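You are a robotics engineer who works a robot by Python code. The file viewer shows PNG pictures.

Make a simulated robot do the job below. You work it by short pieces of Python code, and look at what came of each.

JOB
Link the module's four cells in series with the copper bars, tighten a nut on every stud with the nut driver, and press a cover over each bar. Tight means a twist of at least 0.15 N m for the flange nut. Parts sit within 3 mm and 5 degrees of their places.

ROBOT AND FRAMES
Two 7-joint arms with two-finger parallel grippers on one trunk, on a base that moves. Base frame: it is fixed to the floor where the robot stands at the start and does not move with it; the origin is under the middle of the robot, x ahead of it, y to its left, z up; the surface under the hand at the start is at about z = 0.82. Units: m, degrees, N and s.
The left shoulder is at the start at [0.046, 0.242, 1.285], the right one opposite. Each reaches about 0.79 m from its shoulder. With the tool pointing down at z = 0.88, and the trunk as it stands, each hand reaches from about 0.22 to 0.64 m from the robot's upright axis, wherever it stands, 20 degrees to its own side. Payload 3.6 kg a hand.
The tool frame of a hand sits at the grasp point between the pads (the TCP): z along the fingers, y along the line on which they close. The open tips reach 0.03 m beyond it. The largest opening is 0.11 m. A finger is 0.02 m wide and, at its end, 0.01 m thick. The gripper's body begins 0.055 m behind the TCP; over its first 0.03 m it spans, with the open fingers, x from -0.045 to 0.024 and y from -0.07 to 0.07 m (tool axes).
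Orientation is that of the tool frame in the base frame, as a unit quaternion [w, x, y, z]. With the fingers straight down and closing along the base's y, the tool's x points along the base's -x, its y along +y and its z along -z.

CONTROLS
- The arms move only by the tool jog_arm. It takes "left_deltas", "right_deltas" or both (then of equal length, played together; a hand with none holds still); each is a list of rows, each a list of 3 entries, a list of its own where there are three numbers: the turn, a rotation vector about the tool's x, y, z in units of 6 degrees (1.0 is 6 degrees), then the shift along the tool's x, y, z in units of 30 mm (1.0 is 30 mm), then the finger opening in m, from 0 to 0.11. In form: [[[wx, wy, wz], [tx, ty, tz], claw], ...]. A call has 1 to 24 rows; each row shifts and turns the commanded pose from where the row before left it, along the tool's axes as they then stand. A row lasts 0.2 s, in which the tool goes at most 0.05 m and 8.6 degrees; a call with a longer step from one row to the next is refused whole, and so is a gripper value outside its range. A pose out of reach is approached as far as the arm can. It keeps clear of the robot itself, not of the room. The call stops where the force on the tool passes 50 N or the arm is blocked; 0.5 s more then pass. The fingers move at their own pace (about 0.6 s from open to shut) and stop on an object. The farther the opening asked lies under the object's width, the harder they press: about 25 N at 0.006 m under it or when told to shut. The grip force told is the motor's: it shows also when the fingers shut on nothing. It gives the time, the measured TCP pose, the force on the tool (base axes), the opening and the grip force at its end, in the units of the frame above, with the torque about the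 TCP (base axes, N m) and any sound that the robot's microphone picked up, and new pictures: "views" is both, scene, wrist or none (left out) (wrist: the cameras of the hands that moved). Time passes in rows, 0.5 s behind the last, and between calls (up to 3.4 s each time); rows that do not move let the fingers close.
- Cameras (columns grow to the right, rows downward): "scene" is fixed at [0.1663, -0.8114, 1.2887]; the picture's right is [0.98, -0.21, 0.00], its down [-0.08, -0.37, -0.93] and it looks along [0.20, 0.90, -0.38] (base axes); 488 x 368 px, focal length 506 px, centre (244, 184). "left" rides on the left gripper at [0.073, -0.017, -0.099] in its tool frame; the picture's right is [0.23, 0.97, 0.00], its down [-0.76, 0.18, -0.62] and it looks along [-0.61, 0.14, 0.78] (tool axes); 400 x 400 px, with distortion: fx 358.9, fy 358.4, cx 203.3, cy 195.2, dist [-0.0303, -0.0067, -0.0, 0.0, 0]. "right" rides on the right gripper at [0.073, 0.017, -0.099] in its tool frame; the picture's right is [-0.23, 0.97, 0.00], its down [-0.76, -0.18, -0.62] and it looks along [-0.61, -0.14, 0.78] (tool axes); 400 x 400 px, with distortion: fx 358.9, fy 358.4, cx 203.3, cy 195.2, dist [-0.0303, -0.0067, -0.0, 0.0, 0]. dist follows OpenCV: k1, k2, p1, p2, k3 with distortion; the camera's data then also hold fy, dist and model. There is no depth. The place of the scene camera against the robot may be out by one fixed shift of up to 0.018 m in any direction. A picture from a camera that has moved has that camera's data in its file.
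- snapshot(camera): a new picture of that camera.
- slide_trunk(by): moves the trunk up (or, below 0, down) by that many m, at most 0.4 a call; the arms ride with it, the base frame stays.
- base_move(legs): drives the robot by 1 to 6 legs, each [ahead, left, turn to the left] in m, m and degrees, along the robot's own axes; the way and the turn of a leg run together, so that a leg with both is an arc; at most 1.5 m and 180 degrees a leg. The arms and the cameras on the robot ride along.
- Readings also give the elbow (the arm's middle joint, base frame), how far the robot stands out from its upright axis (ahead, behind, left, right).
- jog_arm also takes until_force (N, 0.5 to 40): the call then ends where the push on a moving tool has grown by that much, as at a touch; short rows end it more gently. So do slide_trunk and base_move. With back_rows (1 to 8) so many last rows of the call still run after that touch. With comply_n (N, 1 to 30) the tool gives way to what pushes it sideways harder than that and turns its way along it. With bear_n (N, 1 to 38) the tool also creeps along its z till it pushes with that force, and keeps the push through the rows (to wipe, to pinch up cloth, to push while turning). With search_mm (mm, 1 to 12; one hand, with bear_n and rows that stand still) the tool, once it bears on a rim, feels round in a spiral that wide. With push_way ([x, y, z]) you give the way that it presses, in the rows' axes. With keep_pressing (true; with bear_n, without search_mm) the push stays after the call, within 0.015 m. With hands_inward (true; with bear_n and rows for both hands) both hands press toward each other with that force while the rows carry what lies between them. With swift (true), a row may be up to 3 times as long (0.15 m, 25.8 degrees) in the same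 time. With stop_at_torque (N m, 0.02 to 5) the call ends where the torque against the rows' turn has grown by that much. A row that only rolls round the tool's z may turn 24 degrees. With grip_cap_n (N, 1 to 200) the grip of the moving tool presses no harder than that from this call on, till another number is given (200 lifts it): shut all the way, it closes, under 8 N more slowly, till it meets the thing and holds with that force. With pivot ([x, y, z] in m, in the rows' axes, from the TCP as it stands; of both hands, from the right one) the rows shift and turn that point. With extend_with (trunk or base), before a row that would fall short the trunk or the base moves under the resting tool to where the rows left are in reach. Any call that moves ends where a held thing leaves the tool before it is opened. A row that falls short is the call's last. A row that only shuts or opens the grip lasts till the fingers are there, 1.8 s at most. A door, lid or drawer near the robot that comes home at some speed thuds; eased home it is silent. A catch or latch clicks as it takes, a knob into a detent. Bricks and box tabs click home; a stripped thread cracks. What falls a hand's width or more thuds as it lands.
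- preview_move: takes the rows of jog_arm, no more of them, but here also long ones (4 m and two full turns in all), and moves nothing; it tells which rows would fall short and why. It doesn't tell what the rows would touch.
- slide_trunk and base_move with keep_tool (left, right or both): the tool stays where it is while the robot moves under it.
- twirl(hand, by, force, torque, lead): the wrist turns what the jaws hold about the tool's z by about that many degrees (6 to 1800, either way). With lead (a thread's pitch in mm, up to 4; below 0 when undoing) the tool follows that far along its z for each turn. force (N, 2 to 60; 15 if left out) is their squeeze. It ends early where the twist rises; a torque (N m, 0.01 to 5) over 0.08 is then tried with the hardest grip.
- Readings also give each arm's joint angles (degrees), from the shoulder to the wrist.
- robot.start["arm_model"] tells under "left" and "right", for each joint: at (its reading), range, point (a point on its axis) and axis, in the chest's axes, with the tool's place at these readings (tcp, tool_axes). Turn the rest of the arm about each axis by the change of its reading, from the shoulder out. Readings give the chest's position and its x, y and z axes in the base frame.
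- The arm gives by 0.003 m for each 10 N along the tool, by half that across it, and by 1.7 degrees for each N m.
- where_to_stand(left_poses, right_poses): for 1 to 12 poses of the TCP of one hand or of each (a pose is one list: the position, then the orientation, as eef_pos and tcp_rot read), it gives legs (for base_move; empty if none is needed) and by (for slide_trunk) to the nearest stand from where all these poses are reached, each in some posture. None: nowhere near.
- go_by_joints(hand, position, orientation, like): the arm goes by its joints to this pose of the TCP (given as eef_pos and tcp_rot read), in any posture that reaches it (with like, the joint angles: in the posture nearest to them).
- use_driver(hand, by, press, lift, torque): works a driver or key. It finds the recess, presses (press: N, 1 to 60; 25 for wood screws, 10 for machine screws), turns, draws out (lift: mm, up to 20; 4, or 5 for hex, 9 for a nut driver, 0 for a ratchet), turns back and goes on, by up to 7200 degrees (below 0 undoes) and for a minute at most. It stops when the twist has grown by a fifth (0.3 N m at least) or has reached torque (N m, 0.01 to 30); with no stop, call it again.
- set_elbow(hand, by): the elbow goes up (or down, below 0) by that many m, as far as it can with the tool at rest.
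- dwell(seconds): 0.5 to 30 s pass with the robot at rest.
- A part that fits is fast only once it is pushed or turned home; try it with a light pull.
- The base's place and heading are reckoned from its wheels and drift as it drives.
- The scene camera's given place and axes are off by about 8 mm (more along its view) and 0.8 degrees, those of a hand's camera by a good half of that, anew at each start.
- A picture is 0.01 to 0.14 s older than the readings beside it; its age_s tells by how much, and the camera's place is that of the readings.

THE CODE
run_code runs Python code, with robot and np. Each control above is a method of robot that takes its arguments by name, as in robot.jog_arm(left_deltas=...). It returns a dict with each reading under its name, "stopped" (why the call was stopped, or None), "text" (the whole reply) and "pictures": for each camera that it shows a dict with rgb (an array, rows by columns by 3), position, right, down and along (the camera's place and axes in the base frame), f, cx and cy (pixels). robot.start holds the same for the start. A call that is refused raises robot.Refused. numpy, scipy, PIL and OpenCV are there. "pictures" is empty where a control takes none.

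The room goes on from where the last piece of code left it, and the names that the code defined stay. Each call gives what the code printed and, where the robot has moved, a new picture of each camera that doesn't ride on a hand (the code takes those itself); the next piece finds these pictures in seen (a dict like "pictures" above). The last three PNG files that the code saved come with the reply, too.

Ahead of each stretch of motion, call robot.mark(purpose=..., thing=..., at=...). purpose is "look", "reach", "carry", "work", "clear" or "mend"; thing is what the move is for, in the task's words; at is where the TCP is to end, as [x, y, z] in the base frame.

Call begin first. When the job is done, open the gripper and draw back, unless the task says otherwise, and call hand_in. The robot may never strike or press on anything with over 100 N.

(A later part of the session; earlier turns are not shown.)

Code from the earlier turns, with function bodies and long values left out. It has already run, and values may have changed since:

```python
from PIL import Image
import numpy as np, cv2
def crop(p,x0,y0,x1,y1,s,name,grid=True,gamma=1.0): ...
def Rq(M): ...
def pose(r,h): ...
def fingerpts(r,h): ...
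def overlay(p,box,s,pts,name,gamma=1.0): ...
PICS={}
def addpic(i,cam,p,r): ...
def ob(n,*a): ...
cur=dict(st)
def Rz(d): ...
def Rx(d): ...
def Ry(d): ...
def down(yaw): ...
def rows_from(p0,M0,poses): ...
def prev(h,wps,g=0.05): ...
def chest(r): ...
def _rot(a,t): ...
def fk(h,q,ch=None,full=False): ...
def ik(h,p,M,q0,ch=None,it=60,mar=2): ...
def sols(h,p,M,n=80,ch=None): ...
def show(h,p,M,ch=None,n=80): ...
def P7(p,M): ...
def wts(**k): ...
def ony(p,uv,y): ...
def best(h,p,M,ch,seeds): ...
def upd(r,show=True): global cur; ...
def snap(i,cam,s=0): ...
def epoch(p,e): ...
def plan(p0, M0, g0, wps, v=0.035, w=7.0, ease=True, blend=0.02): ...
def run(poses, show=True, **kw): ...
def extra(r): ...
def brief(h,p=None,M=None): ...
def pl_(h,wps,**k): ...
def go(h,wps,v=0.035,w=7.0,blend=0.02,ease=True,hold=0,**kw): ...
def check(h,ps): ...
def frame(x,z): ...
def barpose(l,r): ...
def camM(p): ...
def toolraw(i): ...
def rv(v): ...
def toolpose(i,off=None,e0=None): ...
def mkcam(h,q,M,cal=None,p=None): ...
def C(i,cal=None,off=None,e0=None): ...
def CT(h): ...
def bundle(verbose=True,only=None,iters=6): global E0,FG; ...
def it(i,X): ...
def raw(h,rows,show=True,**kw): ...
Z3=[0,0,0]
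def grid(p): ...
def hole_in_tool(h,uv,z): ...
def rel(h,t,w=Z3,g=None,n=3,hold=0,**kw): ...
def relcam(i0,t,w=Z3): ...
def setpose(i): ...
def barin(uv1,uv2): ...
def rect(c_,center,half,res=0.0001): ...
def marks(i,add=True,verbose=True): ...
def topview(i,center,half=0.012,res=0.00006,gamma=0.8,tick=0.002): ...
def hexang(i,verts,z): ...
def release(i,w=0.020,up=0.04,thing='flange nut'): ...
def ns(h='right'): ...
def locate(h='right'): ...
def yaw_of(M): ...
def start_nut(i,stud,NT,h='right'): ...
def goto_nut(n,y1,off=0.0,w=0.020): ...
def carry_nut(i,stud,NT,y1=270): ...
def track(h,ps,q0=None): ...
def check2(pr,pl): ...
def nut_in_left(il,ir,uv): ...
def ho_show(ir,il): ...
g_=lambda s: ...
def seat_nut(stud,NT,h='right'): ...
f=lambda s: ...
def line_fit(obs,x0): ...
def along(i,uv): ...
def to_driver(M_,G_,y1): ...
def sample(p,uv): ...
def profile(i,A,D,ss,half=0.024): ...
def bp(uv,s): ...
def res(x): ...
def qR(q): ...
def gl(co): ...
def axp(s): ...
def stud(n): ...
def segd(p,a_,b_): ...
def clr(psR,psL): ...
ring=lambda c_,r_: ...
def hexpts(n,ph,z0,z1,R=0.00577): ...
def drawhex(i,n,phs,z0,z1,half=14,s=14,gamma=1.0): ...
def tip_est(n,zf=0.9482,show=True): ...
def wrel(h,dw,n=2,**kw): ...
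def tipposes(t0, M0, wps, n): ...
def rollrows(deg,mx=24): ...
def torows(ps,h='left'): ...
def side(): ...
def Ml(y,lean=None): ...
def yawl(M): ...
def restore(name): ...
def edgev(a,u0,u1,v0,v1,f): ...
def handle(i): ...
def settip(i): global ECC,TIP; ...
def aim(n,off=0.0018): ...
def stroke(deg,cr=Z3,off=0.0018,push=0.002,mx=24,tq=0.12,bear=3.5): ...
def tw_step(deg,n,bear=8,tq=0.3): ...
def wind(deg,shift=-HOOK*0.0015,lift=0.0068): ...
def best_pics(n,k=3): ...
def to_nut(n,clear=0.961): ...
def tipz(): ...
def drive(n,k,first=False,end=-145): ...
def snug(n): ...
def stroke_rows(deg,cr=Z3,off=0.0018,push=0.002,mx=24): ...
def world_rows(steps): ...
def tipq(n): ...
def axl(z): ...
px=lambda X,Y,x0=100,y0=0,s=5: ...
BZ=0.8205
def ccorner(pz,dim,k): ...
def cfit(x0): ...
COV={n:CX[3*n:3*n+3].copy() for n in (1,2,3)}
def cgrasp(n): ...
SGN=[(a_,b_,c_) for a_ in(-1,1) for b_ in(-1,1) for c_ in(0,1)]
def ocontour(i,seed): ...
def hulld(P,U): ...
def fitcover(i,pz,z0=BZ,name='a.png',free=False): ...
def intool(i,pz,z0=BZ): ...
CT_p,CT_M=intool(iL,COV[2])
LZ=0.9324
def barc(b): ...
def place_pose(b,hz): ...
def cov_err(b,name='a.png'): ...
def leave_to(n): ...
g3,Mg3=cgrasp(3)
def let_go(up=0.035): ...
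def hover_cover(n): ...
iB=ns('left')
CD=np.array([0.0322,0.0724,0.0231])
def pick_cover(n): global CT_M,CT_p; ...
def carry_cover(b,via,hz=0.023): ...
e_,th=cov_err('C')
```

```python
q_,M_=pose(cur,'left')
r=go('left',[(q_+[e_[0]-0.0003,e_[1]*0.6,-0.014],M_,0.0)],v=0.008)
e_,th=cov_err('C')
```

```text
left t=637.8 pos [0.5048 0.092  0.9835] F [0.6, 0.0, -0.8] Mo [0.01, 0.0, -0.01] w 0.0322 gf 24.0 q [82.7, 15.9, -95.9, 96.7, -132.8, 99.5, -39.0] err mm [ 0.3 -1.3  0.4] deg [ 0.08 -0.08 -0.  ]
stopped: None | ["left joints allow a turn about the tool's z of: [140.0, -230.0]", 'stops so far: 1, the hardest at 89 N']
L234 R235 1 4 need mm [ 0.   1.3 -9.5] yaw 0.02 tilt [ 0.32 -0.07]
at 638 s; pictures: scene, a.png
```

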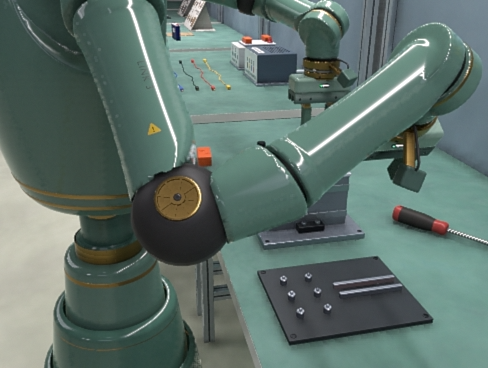

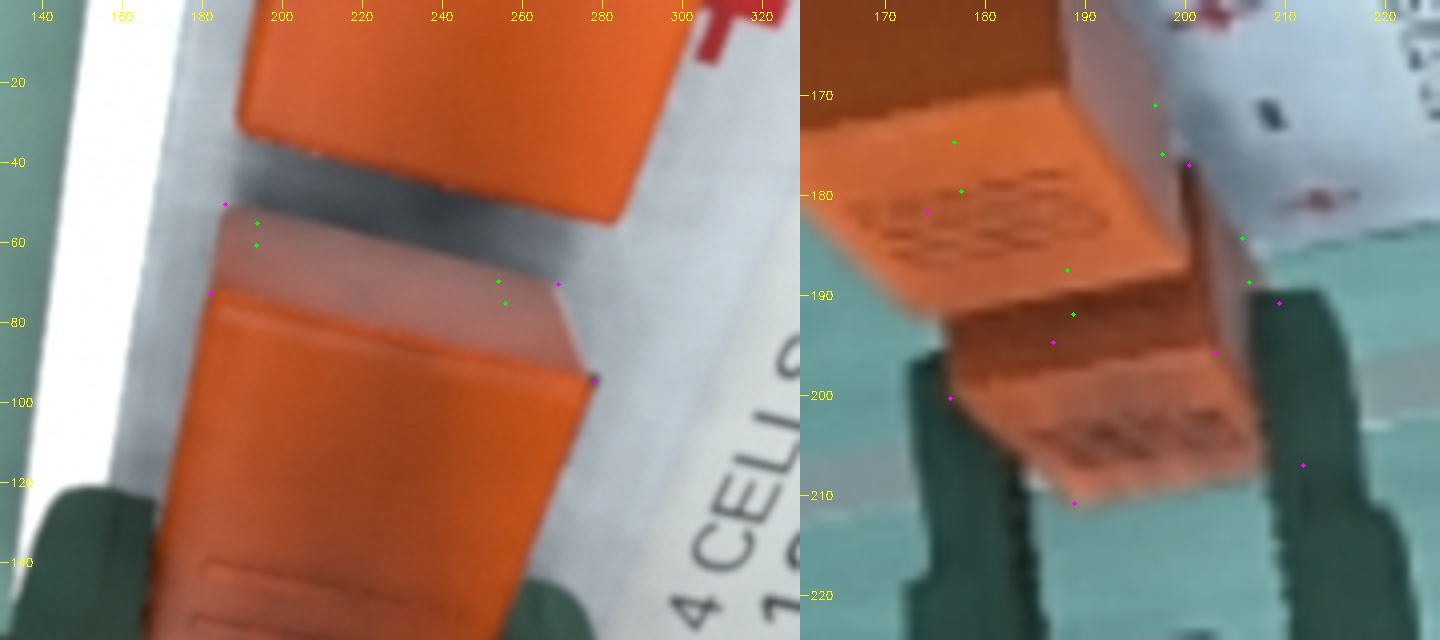

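```python
def press_cover(b,e):
    q_,M_=pose(cur,'left')
    robot.mark(purpose='work',thing='cover',at=place_pose(b,0)[0].tolist())
    r=raw('left',[(Z3,M_.T@np.array([e[0],e[1],0]),0.0)]+[(Z3,Z3,0.0)]*6,bear_n=5)
    if 'snap' in r['text']: r=raw('left',[(Z3,Z3,0.0)]*3,bear_n=12)
    return cov_err(b)
e_,th=press_cover('C',e_)
```

```text
left t=639.4 pos [0.5048 0.0929 0.9761] F [-2.0, 0.7, 5.5] Mo [-0.01, -0.04, 0.06] w 0.0322 gf 23.5 q [81.8, 16.0, -96.3, 96.4, -133.4, 98.5, -38.7]
stopped: None | ["left joints allow a turn about the tool's z of: [140.0, -230.0]", 'heard: snap', 'stops so far: 1, the hardest at 89 N']
left t=640.2 pos [0.5048 0.0929 0.976 ] F [-1.6, 2.3, 13.9] Mo [0.0, -0.05, -0.02] w 0.0322 gf 23.9 q [81.8, 15.9, -96.3, 96.2, -133.4, 98.5, -38.8]
stopped: None | ["left joints allow a turn about the tool's z of: [140.0, -230.0]", 'stops so far: 1, the hardest at 89 N']
L236 R237 1 4 need mm [ 0.1  0.1 -1.6] yaw 0.1 tilt [0.12 0.  ]
at 640 s; pictures: scene, a.png
```

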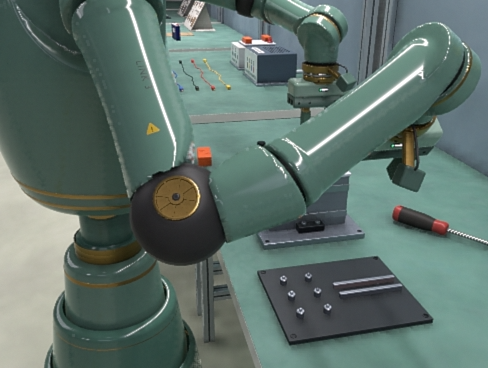

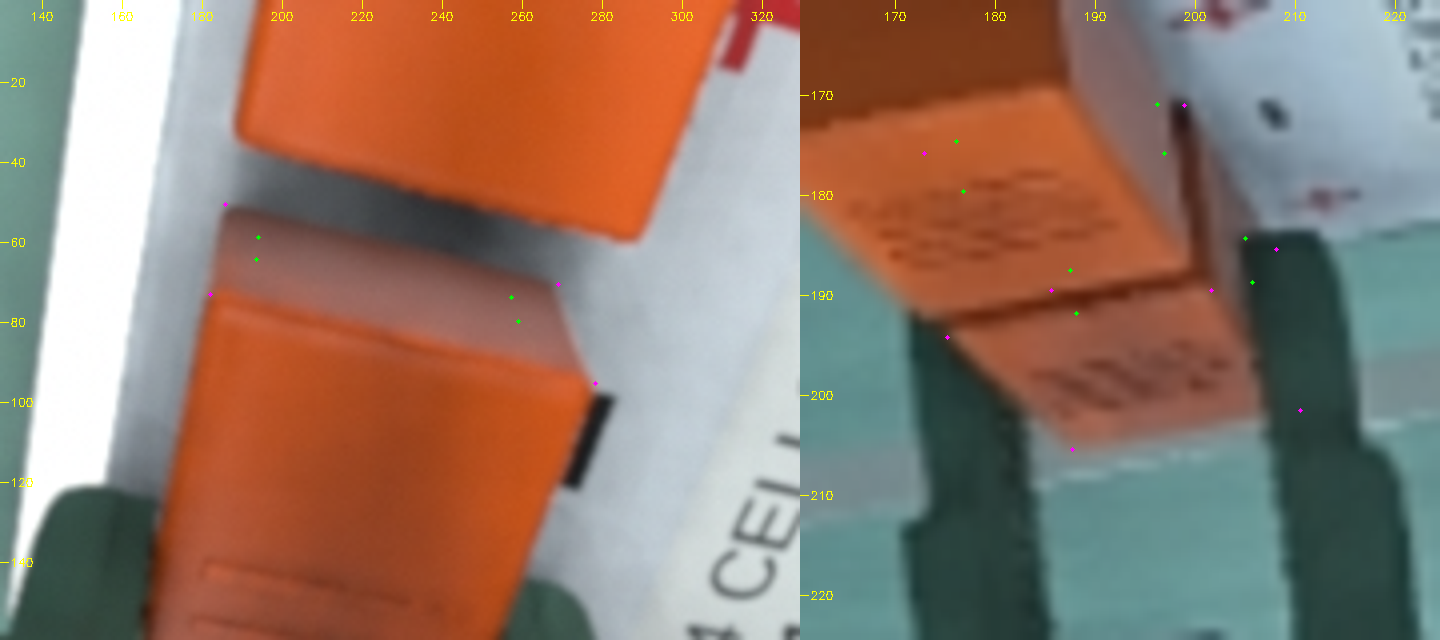

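```python
g1,Mg1=cgrasp(1)
let_go()
ps=pl_('left',[(np.array([0.41,0.22,1.01]),down(90),0.05),(g1+[0,0,0.055],Mg1,0.05),(g1,Mg1,0.05)]); print(track('left',ps))
txt=robot.preview_move(left_deltas=rows_from(*pose(cur,'left'),ps))['text']; print(txt)
if 'every row is in reach' in txt: hover_cover(1)
```

```text
left t=642.3 pos [0.5062 0.0927 1.0096] F [-0.7, 0.7, -1.0] Mo [0.03, 0.0, -0.01] w 0.0463 gf 0.0 q [85.7, 16.5, -94.9, 98.4, -130.9, 101.4, -39.2] err mm [ 1.4 -0.2 -4.7] deg [0.   0.16 0.  ]
stopped: None | ["left joints allow a turn about the tool's z of: [140.0, -230.0]", 'stops so far: 1, the hardest at 89 N']
(array([  66.,   72., -115.,  131., -156.,   71.,  -41.]), 'maxstep', 7, 'margin', 3, 'err', 0)
every row is in reach
left t=645.1 pos [0.3196 0.3789 0.9176] F [-1.0, 0.3, -0.5] Mo [-0.01, -0.01, 0.03] w 0.0513 gf 0.1 q [72.4, 79.0, -113.2, 139.7, -151.3, 78.2, -47.0] err mm [-0.8  2.2  0.3] deg [-0.4   0.1  -0.06]
stopped: None | ["left joints allow a turn about the tool's z of: [130.0, -220.0]", 'stops so far: 1, the hardest at 89 N']
L238 [ 0.3218  0.3774 -5.7272] med res 0.32 mean 0.26 201
at 645 s; pictures: scene, a.png
```

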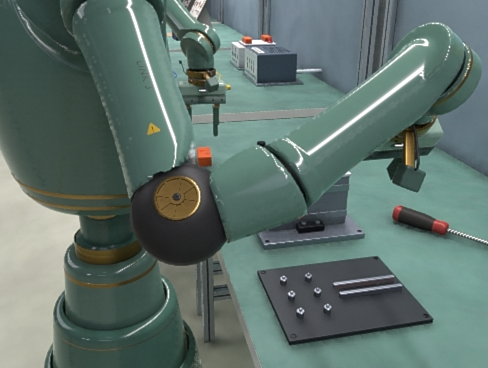

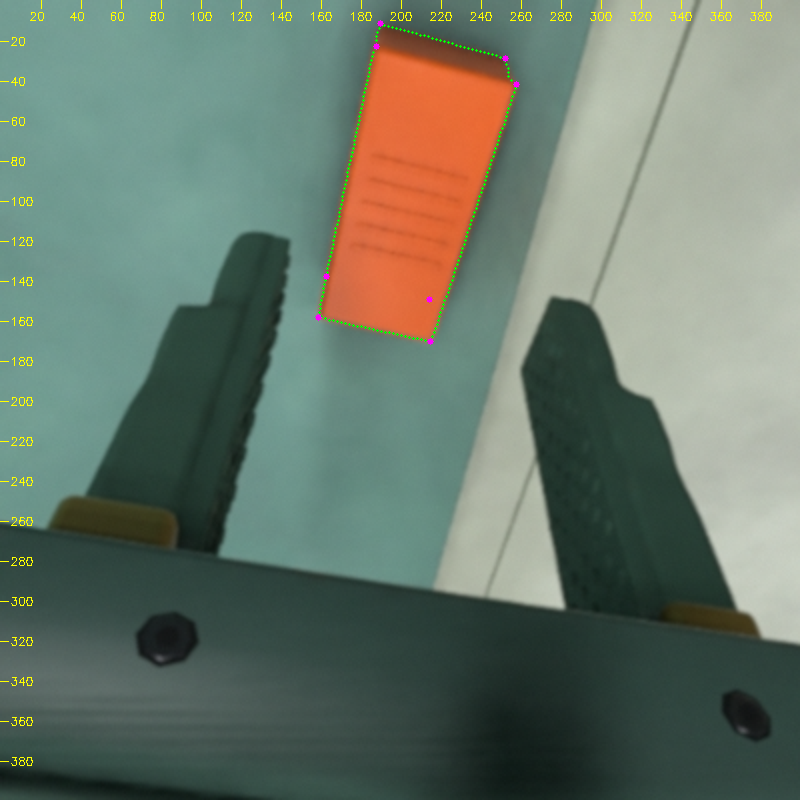

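```python
pick_cover(1)
q_,M_=pose(cur,'left'); P,M=place_pose('A',0.026)
ps=pl_('left',[(q_+[0,0,0.05],M_,0.0),(np.array([0.385,0.24,1.022]),M,0.0),(P+[0,0.015,0.022],M,0.0),(P,M,0.0)],v=0.035,w=6,blend=0.025)
txt=robot.preview_move(left_deltas=rows_from(q_,M_,ps))['text']; print(txt)
if 'every row is in reach' in txt:
    r=carry_cover('A',np.array([0.385,0.24,1.022]),0.026); e_,th=cov_err('A')
```

```text
left t=647.0 pos [0.3211 0.3774 0.8618] F [-0.6, 0.3, 0.2] Mo [0.02, 0.02, 0.0] w 0.046 gf 0.1 q [65.1, 72.2, -114.6, 131.1, -156.0, 71.4, -41.7] err mm [-0.7 -0.  -0.5] deg [0.25 0.07 0.05]
stopped: None | ["left joints allow a turn about the tool's z of: [140.0, -230.0]", 'stops so far: 1, the hardest at 89 N']
left t=649.1 pos [0.3207 0.377  0.8614] F [-0.5, 0.8, -0.7] Mo [0.03, -0.04, 0.01] w 0.0325 gf 24.4 q [65.0, 72.0, -114.5, 131.0, -156.0, 71.4, -41.7]
stopped: None | ["left joints allow a turn about the tool's z of: [140.0, -230.0]", 'stops so far: 1, the hardest at 89 N']
L239 [ 0.3202  0.3766 -5.3188] med res 0.33 mean -0.23 251
[-0.1 -0.2 40.6] [-0.006 -1.    -0.004]
every row is in reach
min bottom height over module 0.958
left t=652.6 pos [0.3984 0.0513 0.9997] F [-0.1, -1.1, -0.6] Mo [0.02, -0.01, 0.02] w 0.0325 gf 24.6 q [82.6, 9.5, -96.6, 112.6, -137.1, 105.3, -19.5] err mm [-0.3 -0.6  0.7] deg [0.32 0.16 0.03]
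stopped: None | ["left joints allow a turn about the tool's z of: [170.0, -210.0]", 'stops so far: 1, the hardest at 89 N']
L240 R241 3 4 need mm [ -0.8   1.4 -25.6] yaw 0.05 tilt [-0.21 -0.1 ]
at 653 s; pictures: scene, b.png, a.png
```

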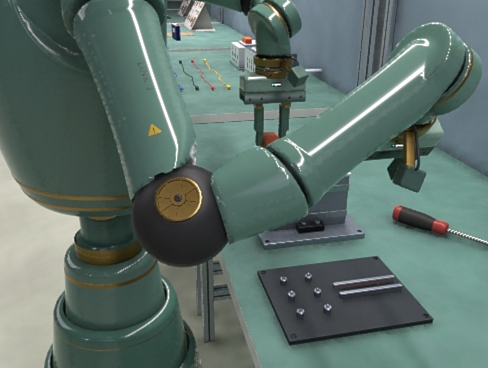

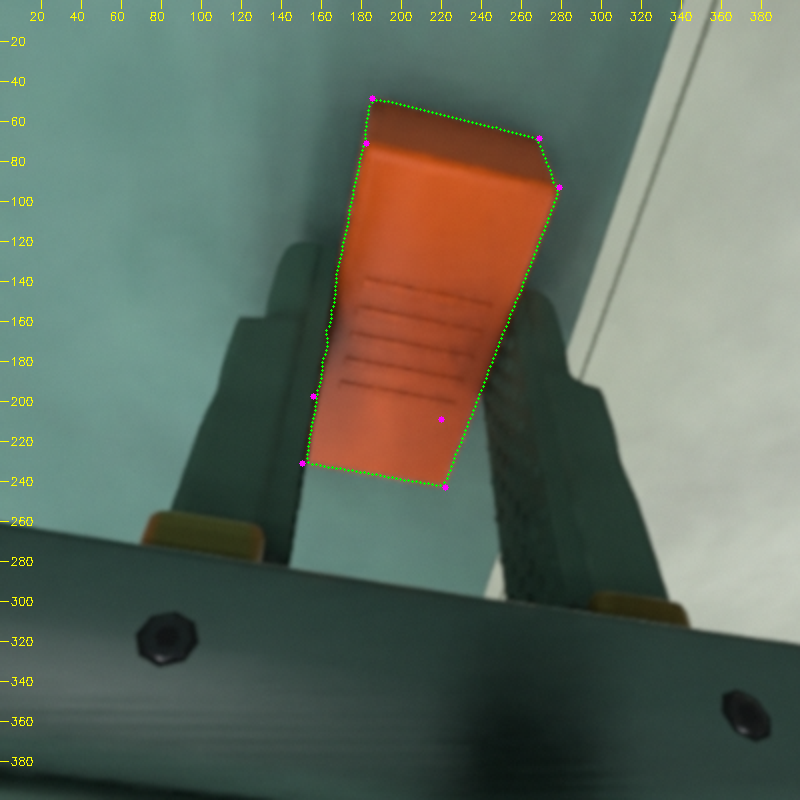

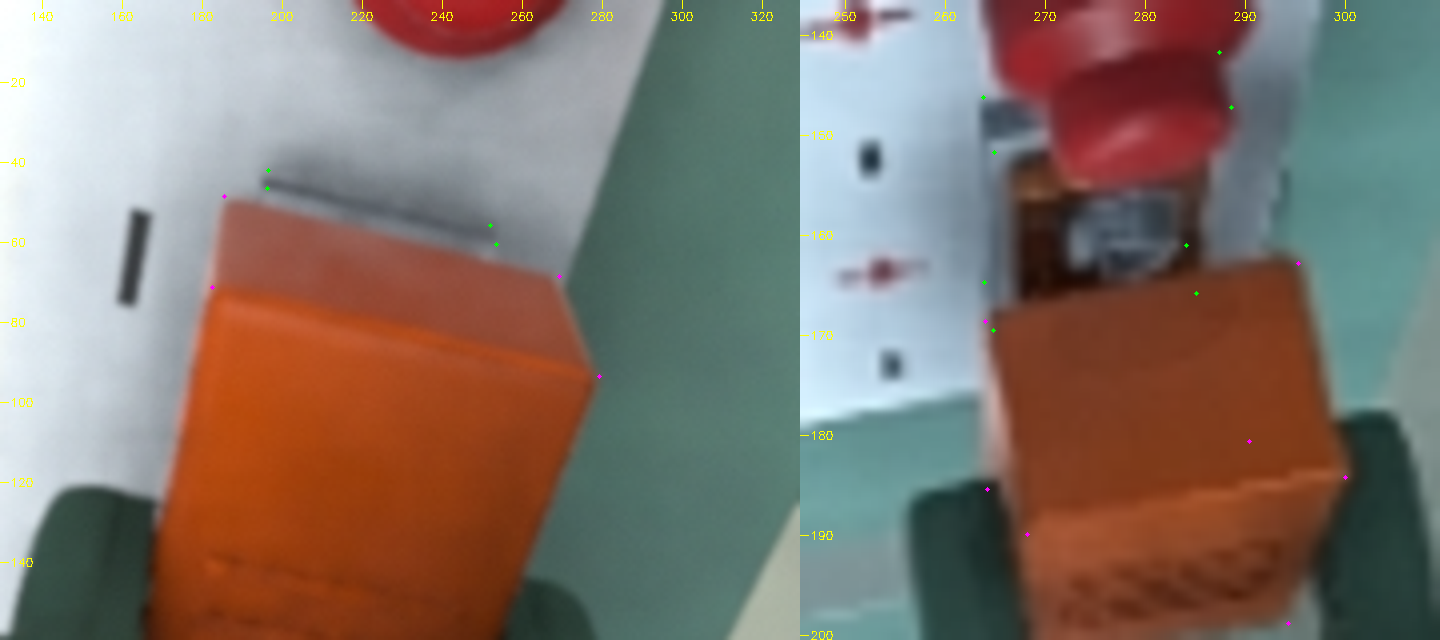

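```python
q_,M_=pose(cur,'left')
r=go('left',[(q_+[e_[0]*0.6,e_[1]*0.8,e_[2]+0.0095],M_,0.0)],v=0.008)
e_,th=cov_err('A',name='b.png')
if np.linalg.norm(e_[:2])<0.0018: e_,th=press_cover('A',e_)
```

```text
left t=653.8 pos [0.3992 0.0522 0.9826] F [0.3, 0.6, -0.1] Mo [0.0, -0.01, -0.03] w 0.0325 gf 25.1 q [79.7, 9.9, -97.3, 111.8, -140.0, 104.9, -20.2] err mm [ 1.3 -0.2 -1. ] deg [-0.   -0.16 -0.16]
stopped: None | ["left joints allow a turn about the tool's z of: [170.0, -210.0]", 'stops so far: 1, the hardest at 89 N']
L242 R243 3 3 need mm [-0.6 -0.  -9.7] yaw -0.03 tilt [-0.2  -0.08]
left t=655.3 pos [0.398  0.052  0.9757] F [0.4, 0.2, 6.7] Mo [0.01, 0.04, -0.03] w 0.0325 gf 24.8 q [78.9, 9.8, -97.9, 111.2, -140.5, 104.1, -20.1]
stopped: None | ["left joints allow a turn about the tool's z of: [170.0, -210.0]", 'heard: snap', 'stops so far: 1, the hardest at 89 N']
left t=656.1 pos [0.398  0.052  0.9757] F [2.3, -0.5, 12.1] Mo [0.03, 0.07, -0.02] w 0.0325 gf 24.0 q [78.9, 9.9, -97.9, 111.2, -140.5, 104.0, -20.1]
stopped: None | ["left joints allow a turn about the tool's z of: [170.0, -210.0]", 'stops so far: 1, the hardest at 89 N']
L244 R245 2 4 need mm [-0.1  0.3 -2.2] yaw -0.08 tilt [-0.16  0.01]
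at 656 s; pictures: scene, b.png, a.png
```

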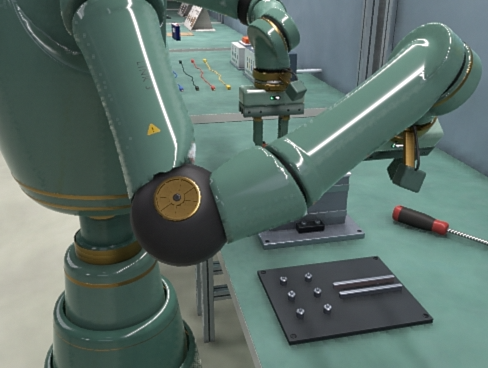

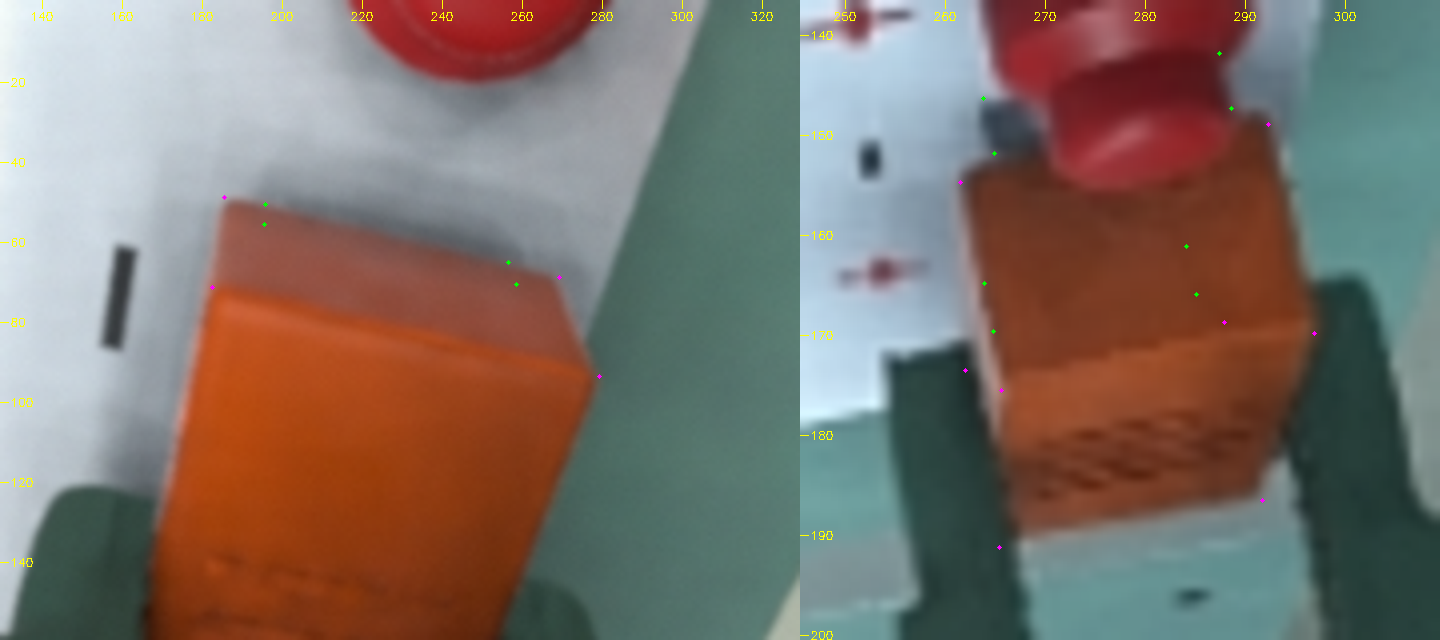

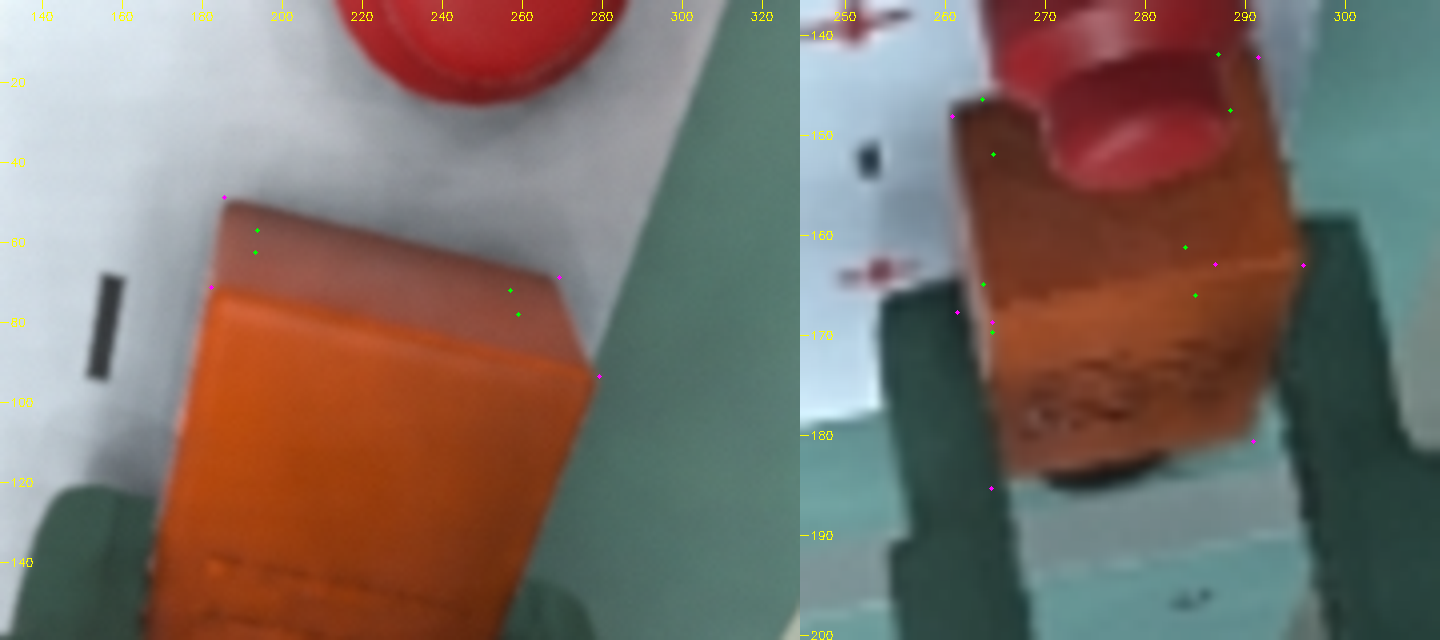

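```python
q_,M_=pose(cur,'left'); rl=max(cur['left_wrist_force'][2]-2,0)*0.00028; q1=q_+[0,0,rl]; end=q1+[0.01,0.0,0.15]
robot.mark(purpose='clear',thing='cover',at=end.tolist())
ps=[(q1,M_,0.0),(q1,M_,0.046),(q1,M_,0.046)]+plan(q1,M_,0.046,[(q1+[0,0,0.04],M_,0.046),(end,M_,0.09)],v=0.028)
r=run({'left':ps})
iL=ns('left'); iR=ns('right'); snap('S13','scene'); marks(iR,verbose=False); marksL(iL,verbose=False); bundle(False,iters=2)
K=[ccorner(np.array([*barc(b),0.]),CD,k)+[0,0,LZ+0.001-BZ] for b in 'ABC' for k in SGN if k[2]==1]
overlay(C(iR),(130,100,320,220),5,K,'a.png'); overlay(C(iL),(0,0,400,400),2,K,'b.png')
Image.fromarray(np.vstack([crop(PICS[k][1],170,20,488,368,2,'c.png') for k in('S0','S13')])).save('c.png')
```

```text
left t=658.7 pos [0.406  0.0531 1.1234] F [-0.3, -0.5, 0.6] Mo [0.0, 0.01, 0.0] w 0.0905 gf 0.0 q [94.9, 10.4, -84.7, 114.6, -126.1, 116.1, -24.8] err mm [-2.   1.1 -5.1] deg [-0.24 -0.24  0.16]
stopped: None | ["left joints allow a turn about the tool's z of: [150.0, -220.0]", 'stops so far: 1, the hardest at 89 N']
at 659 s; pictures: scene, a.png, b.png, c.png
```

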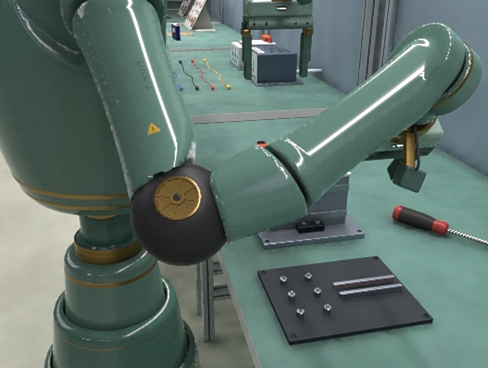

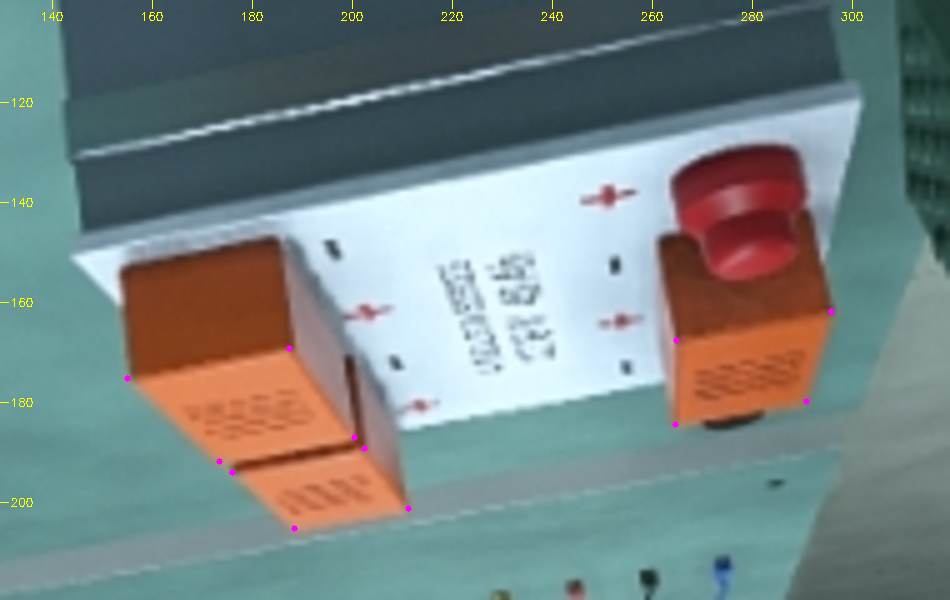

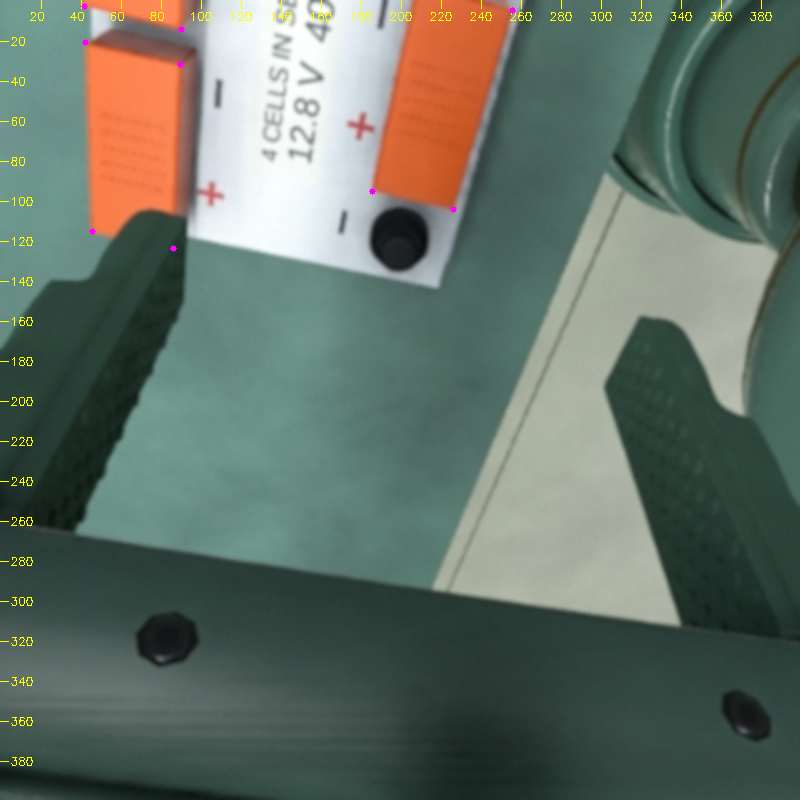

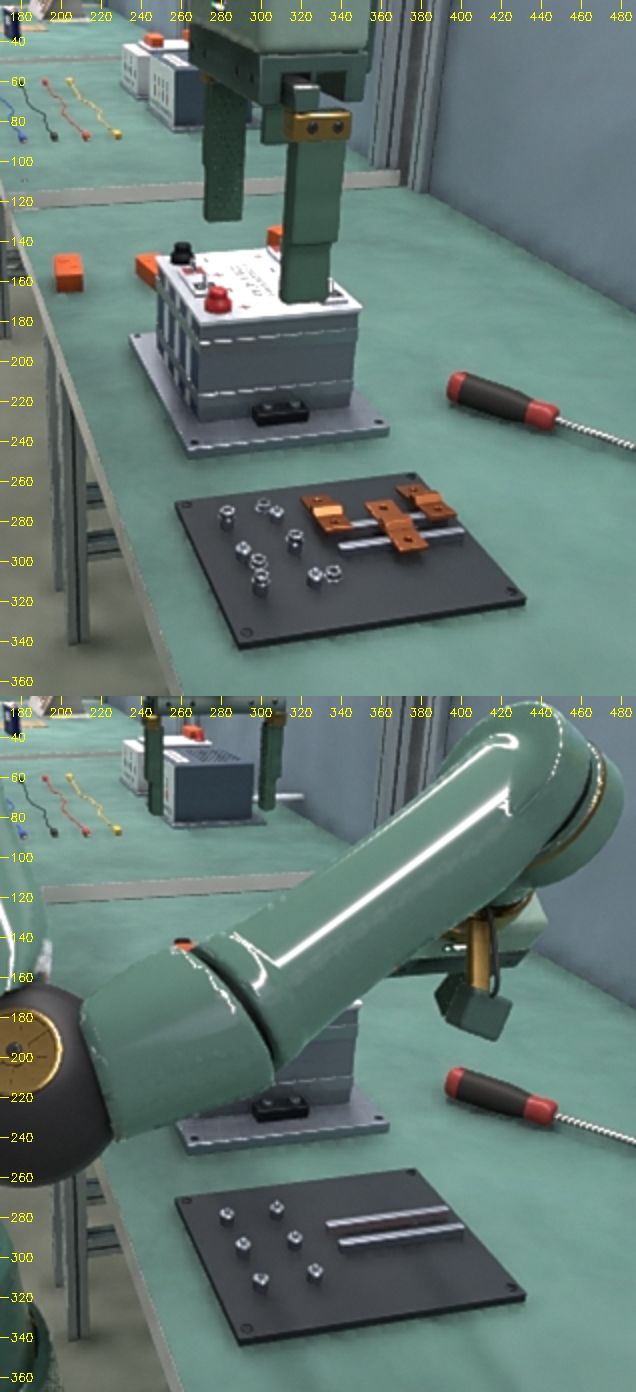

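Request:
hand_in()

```text
Handed in.
```

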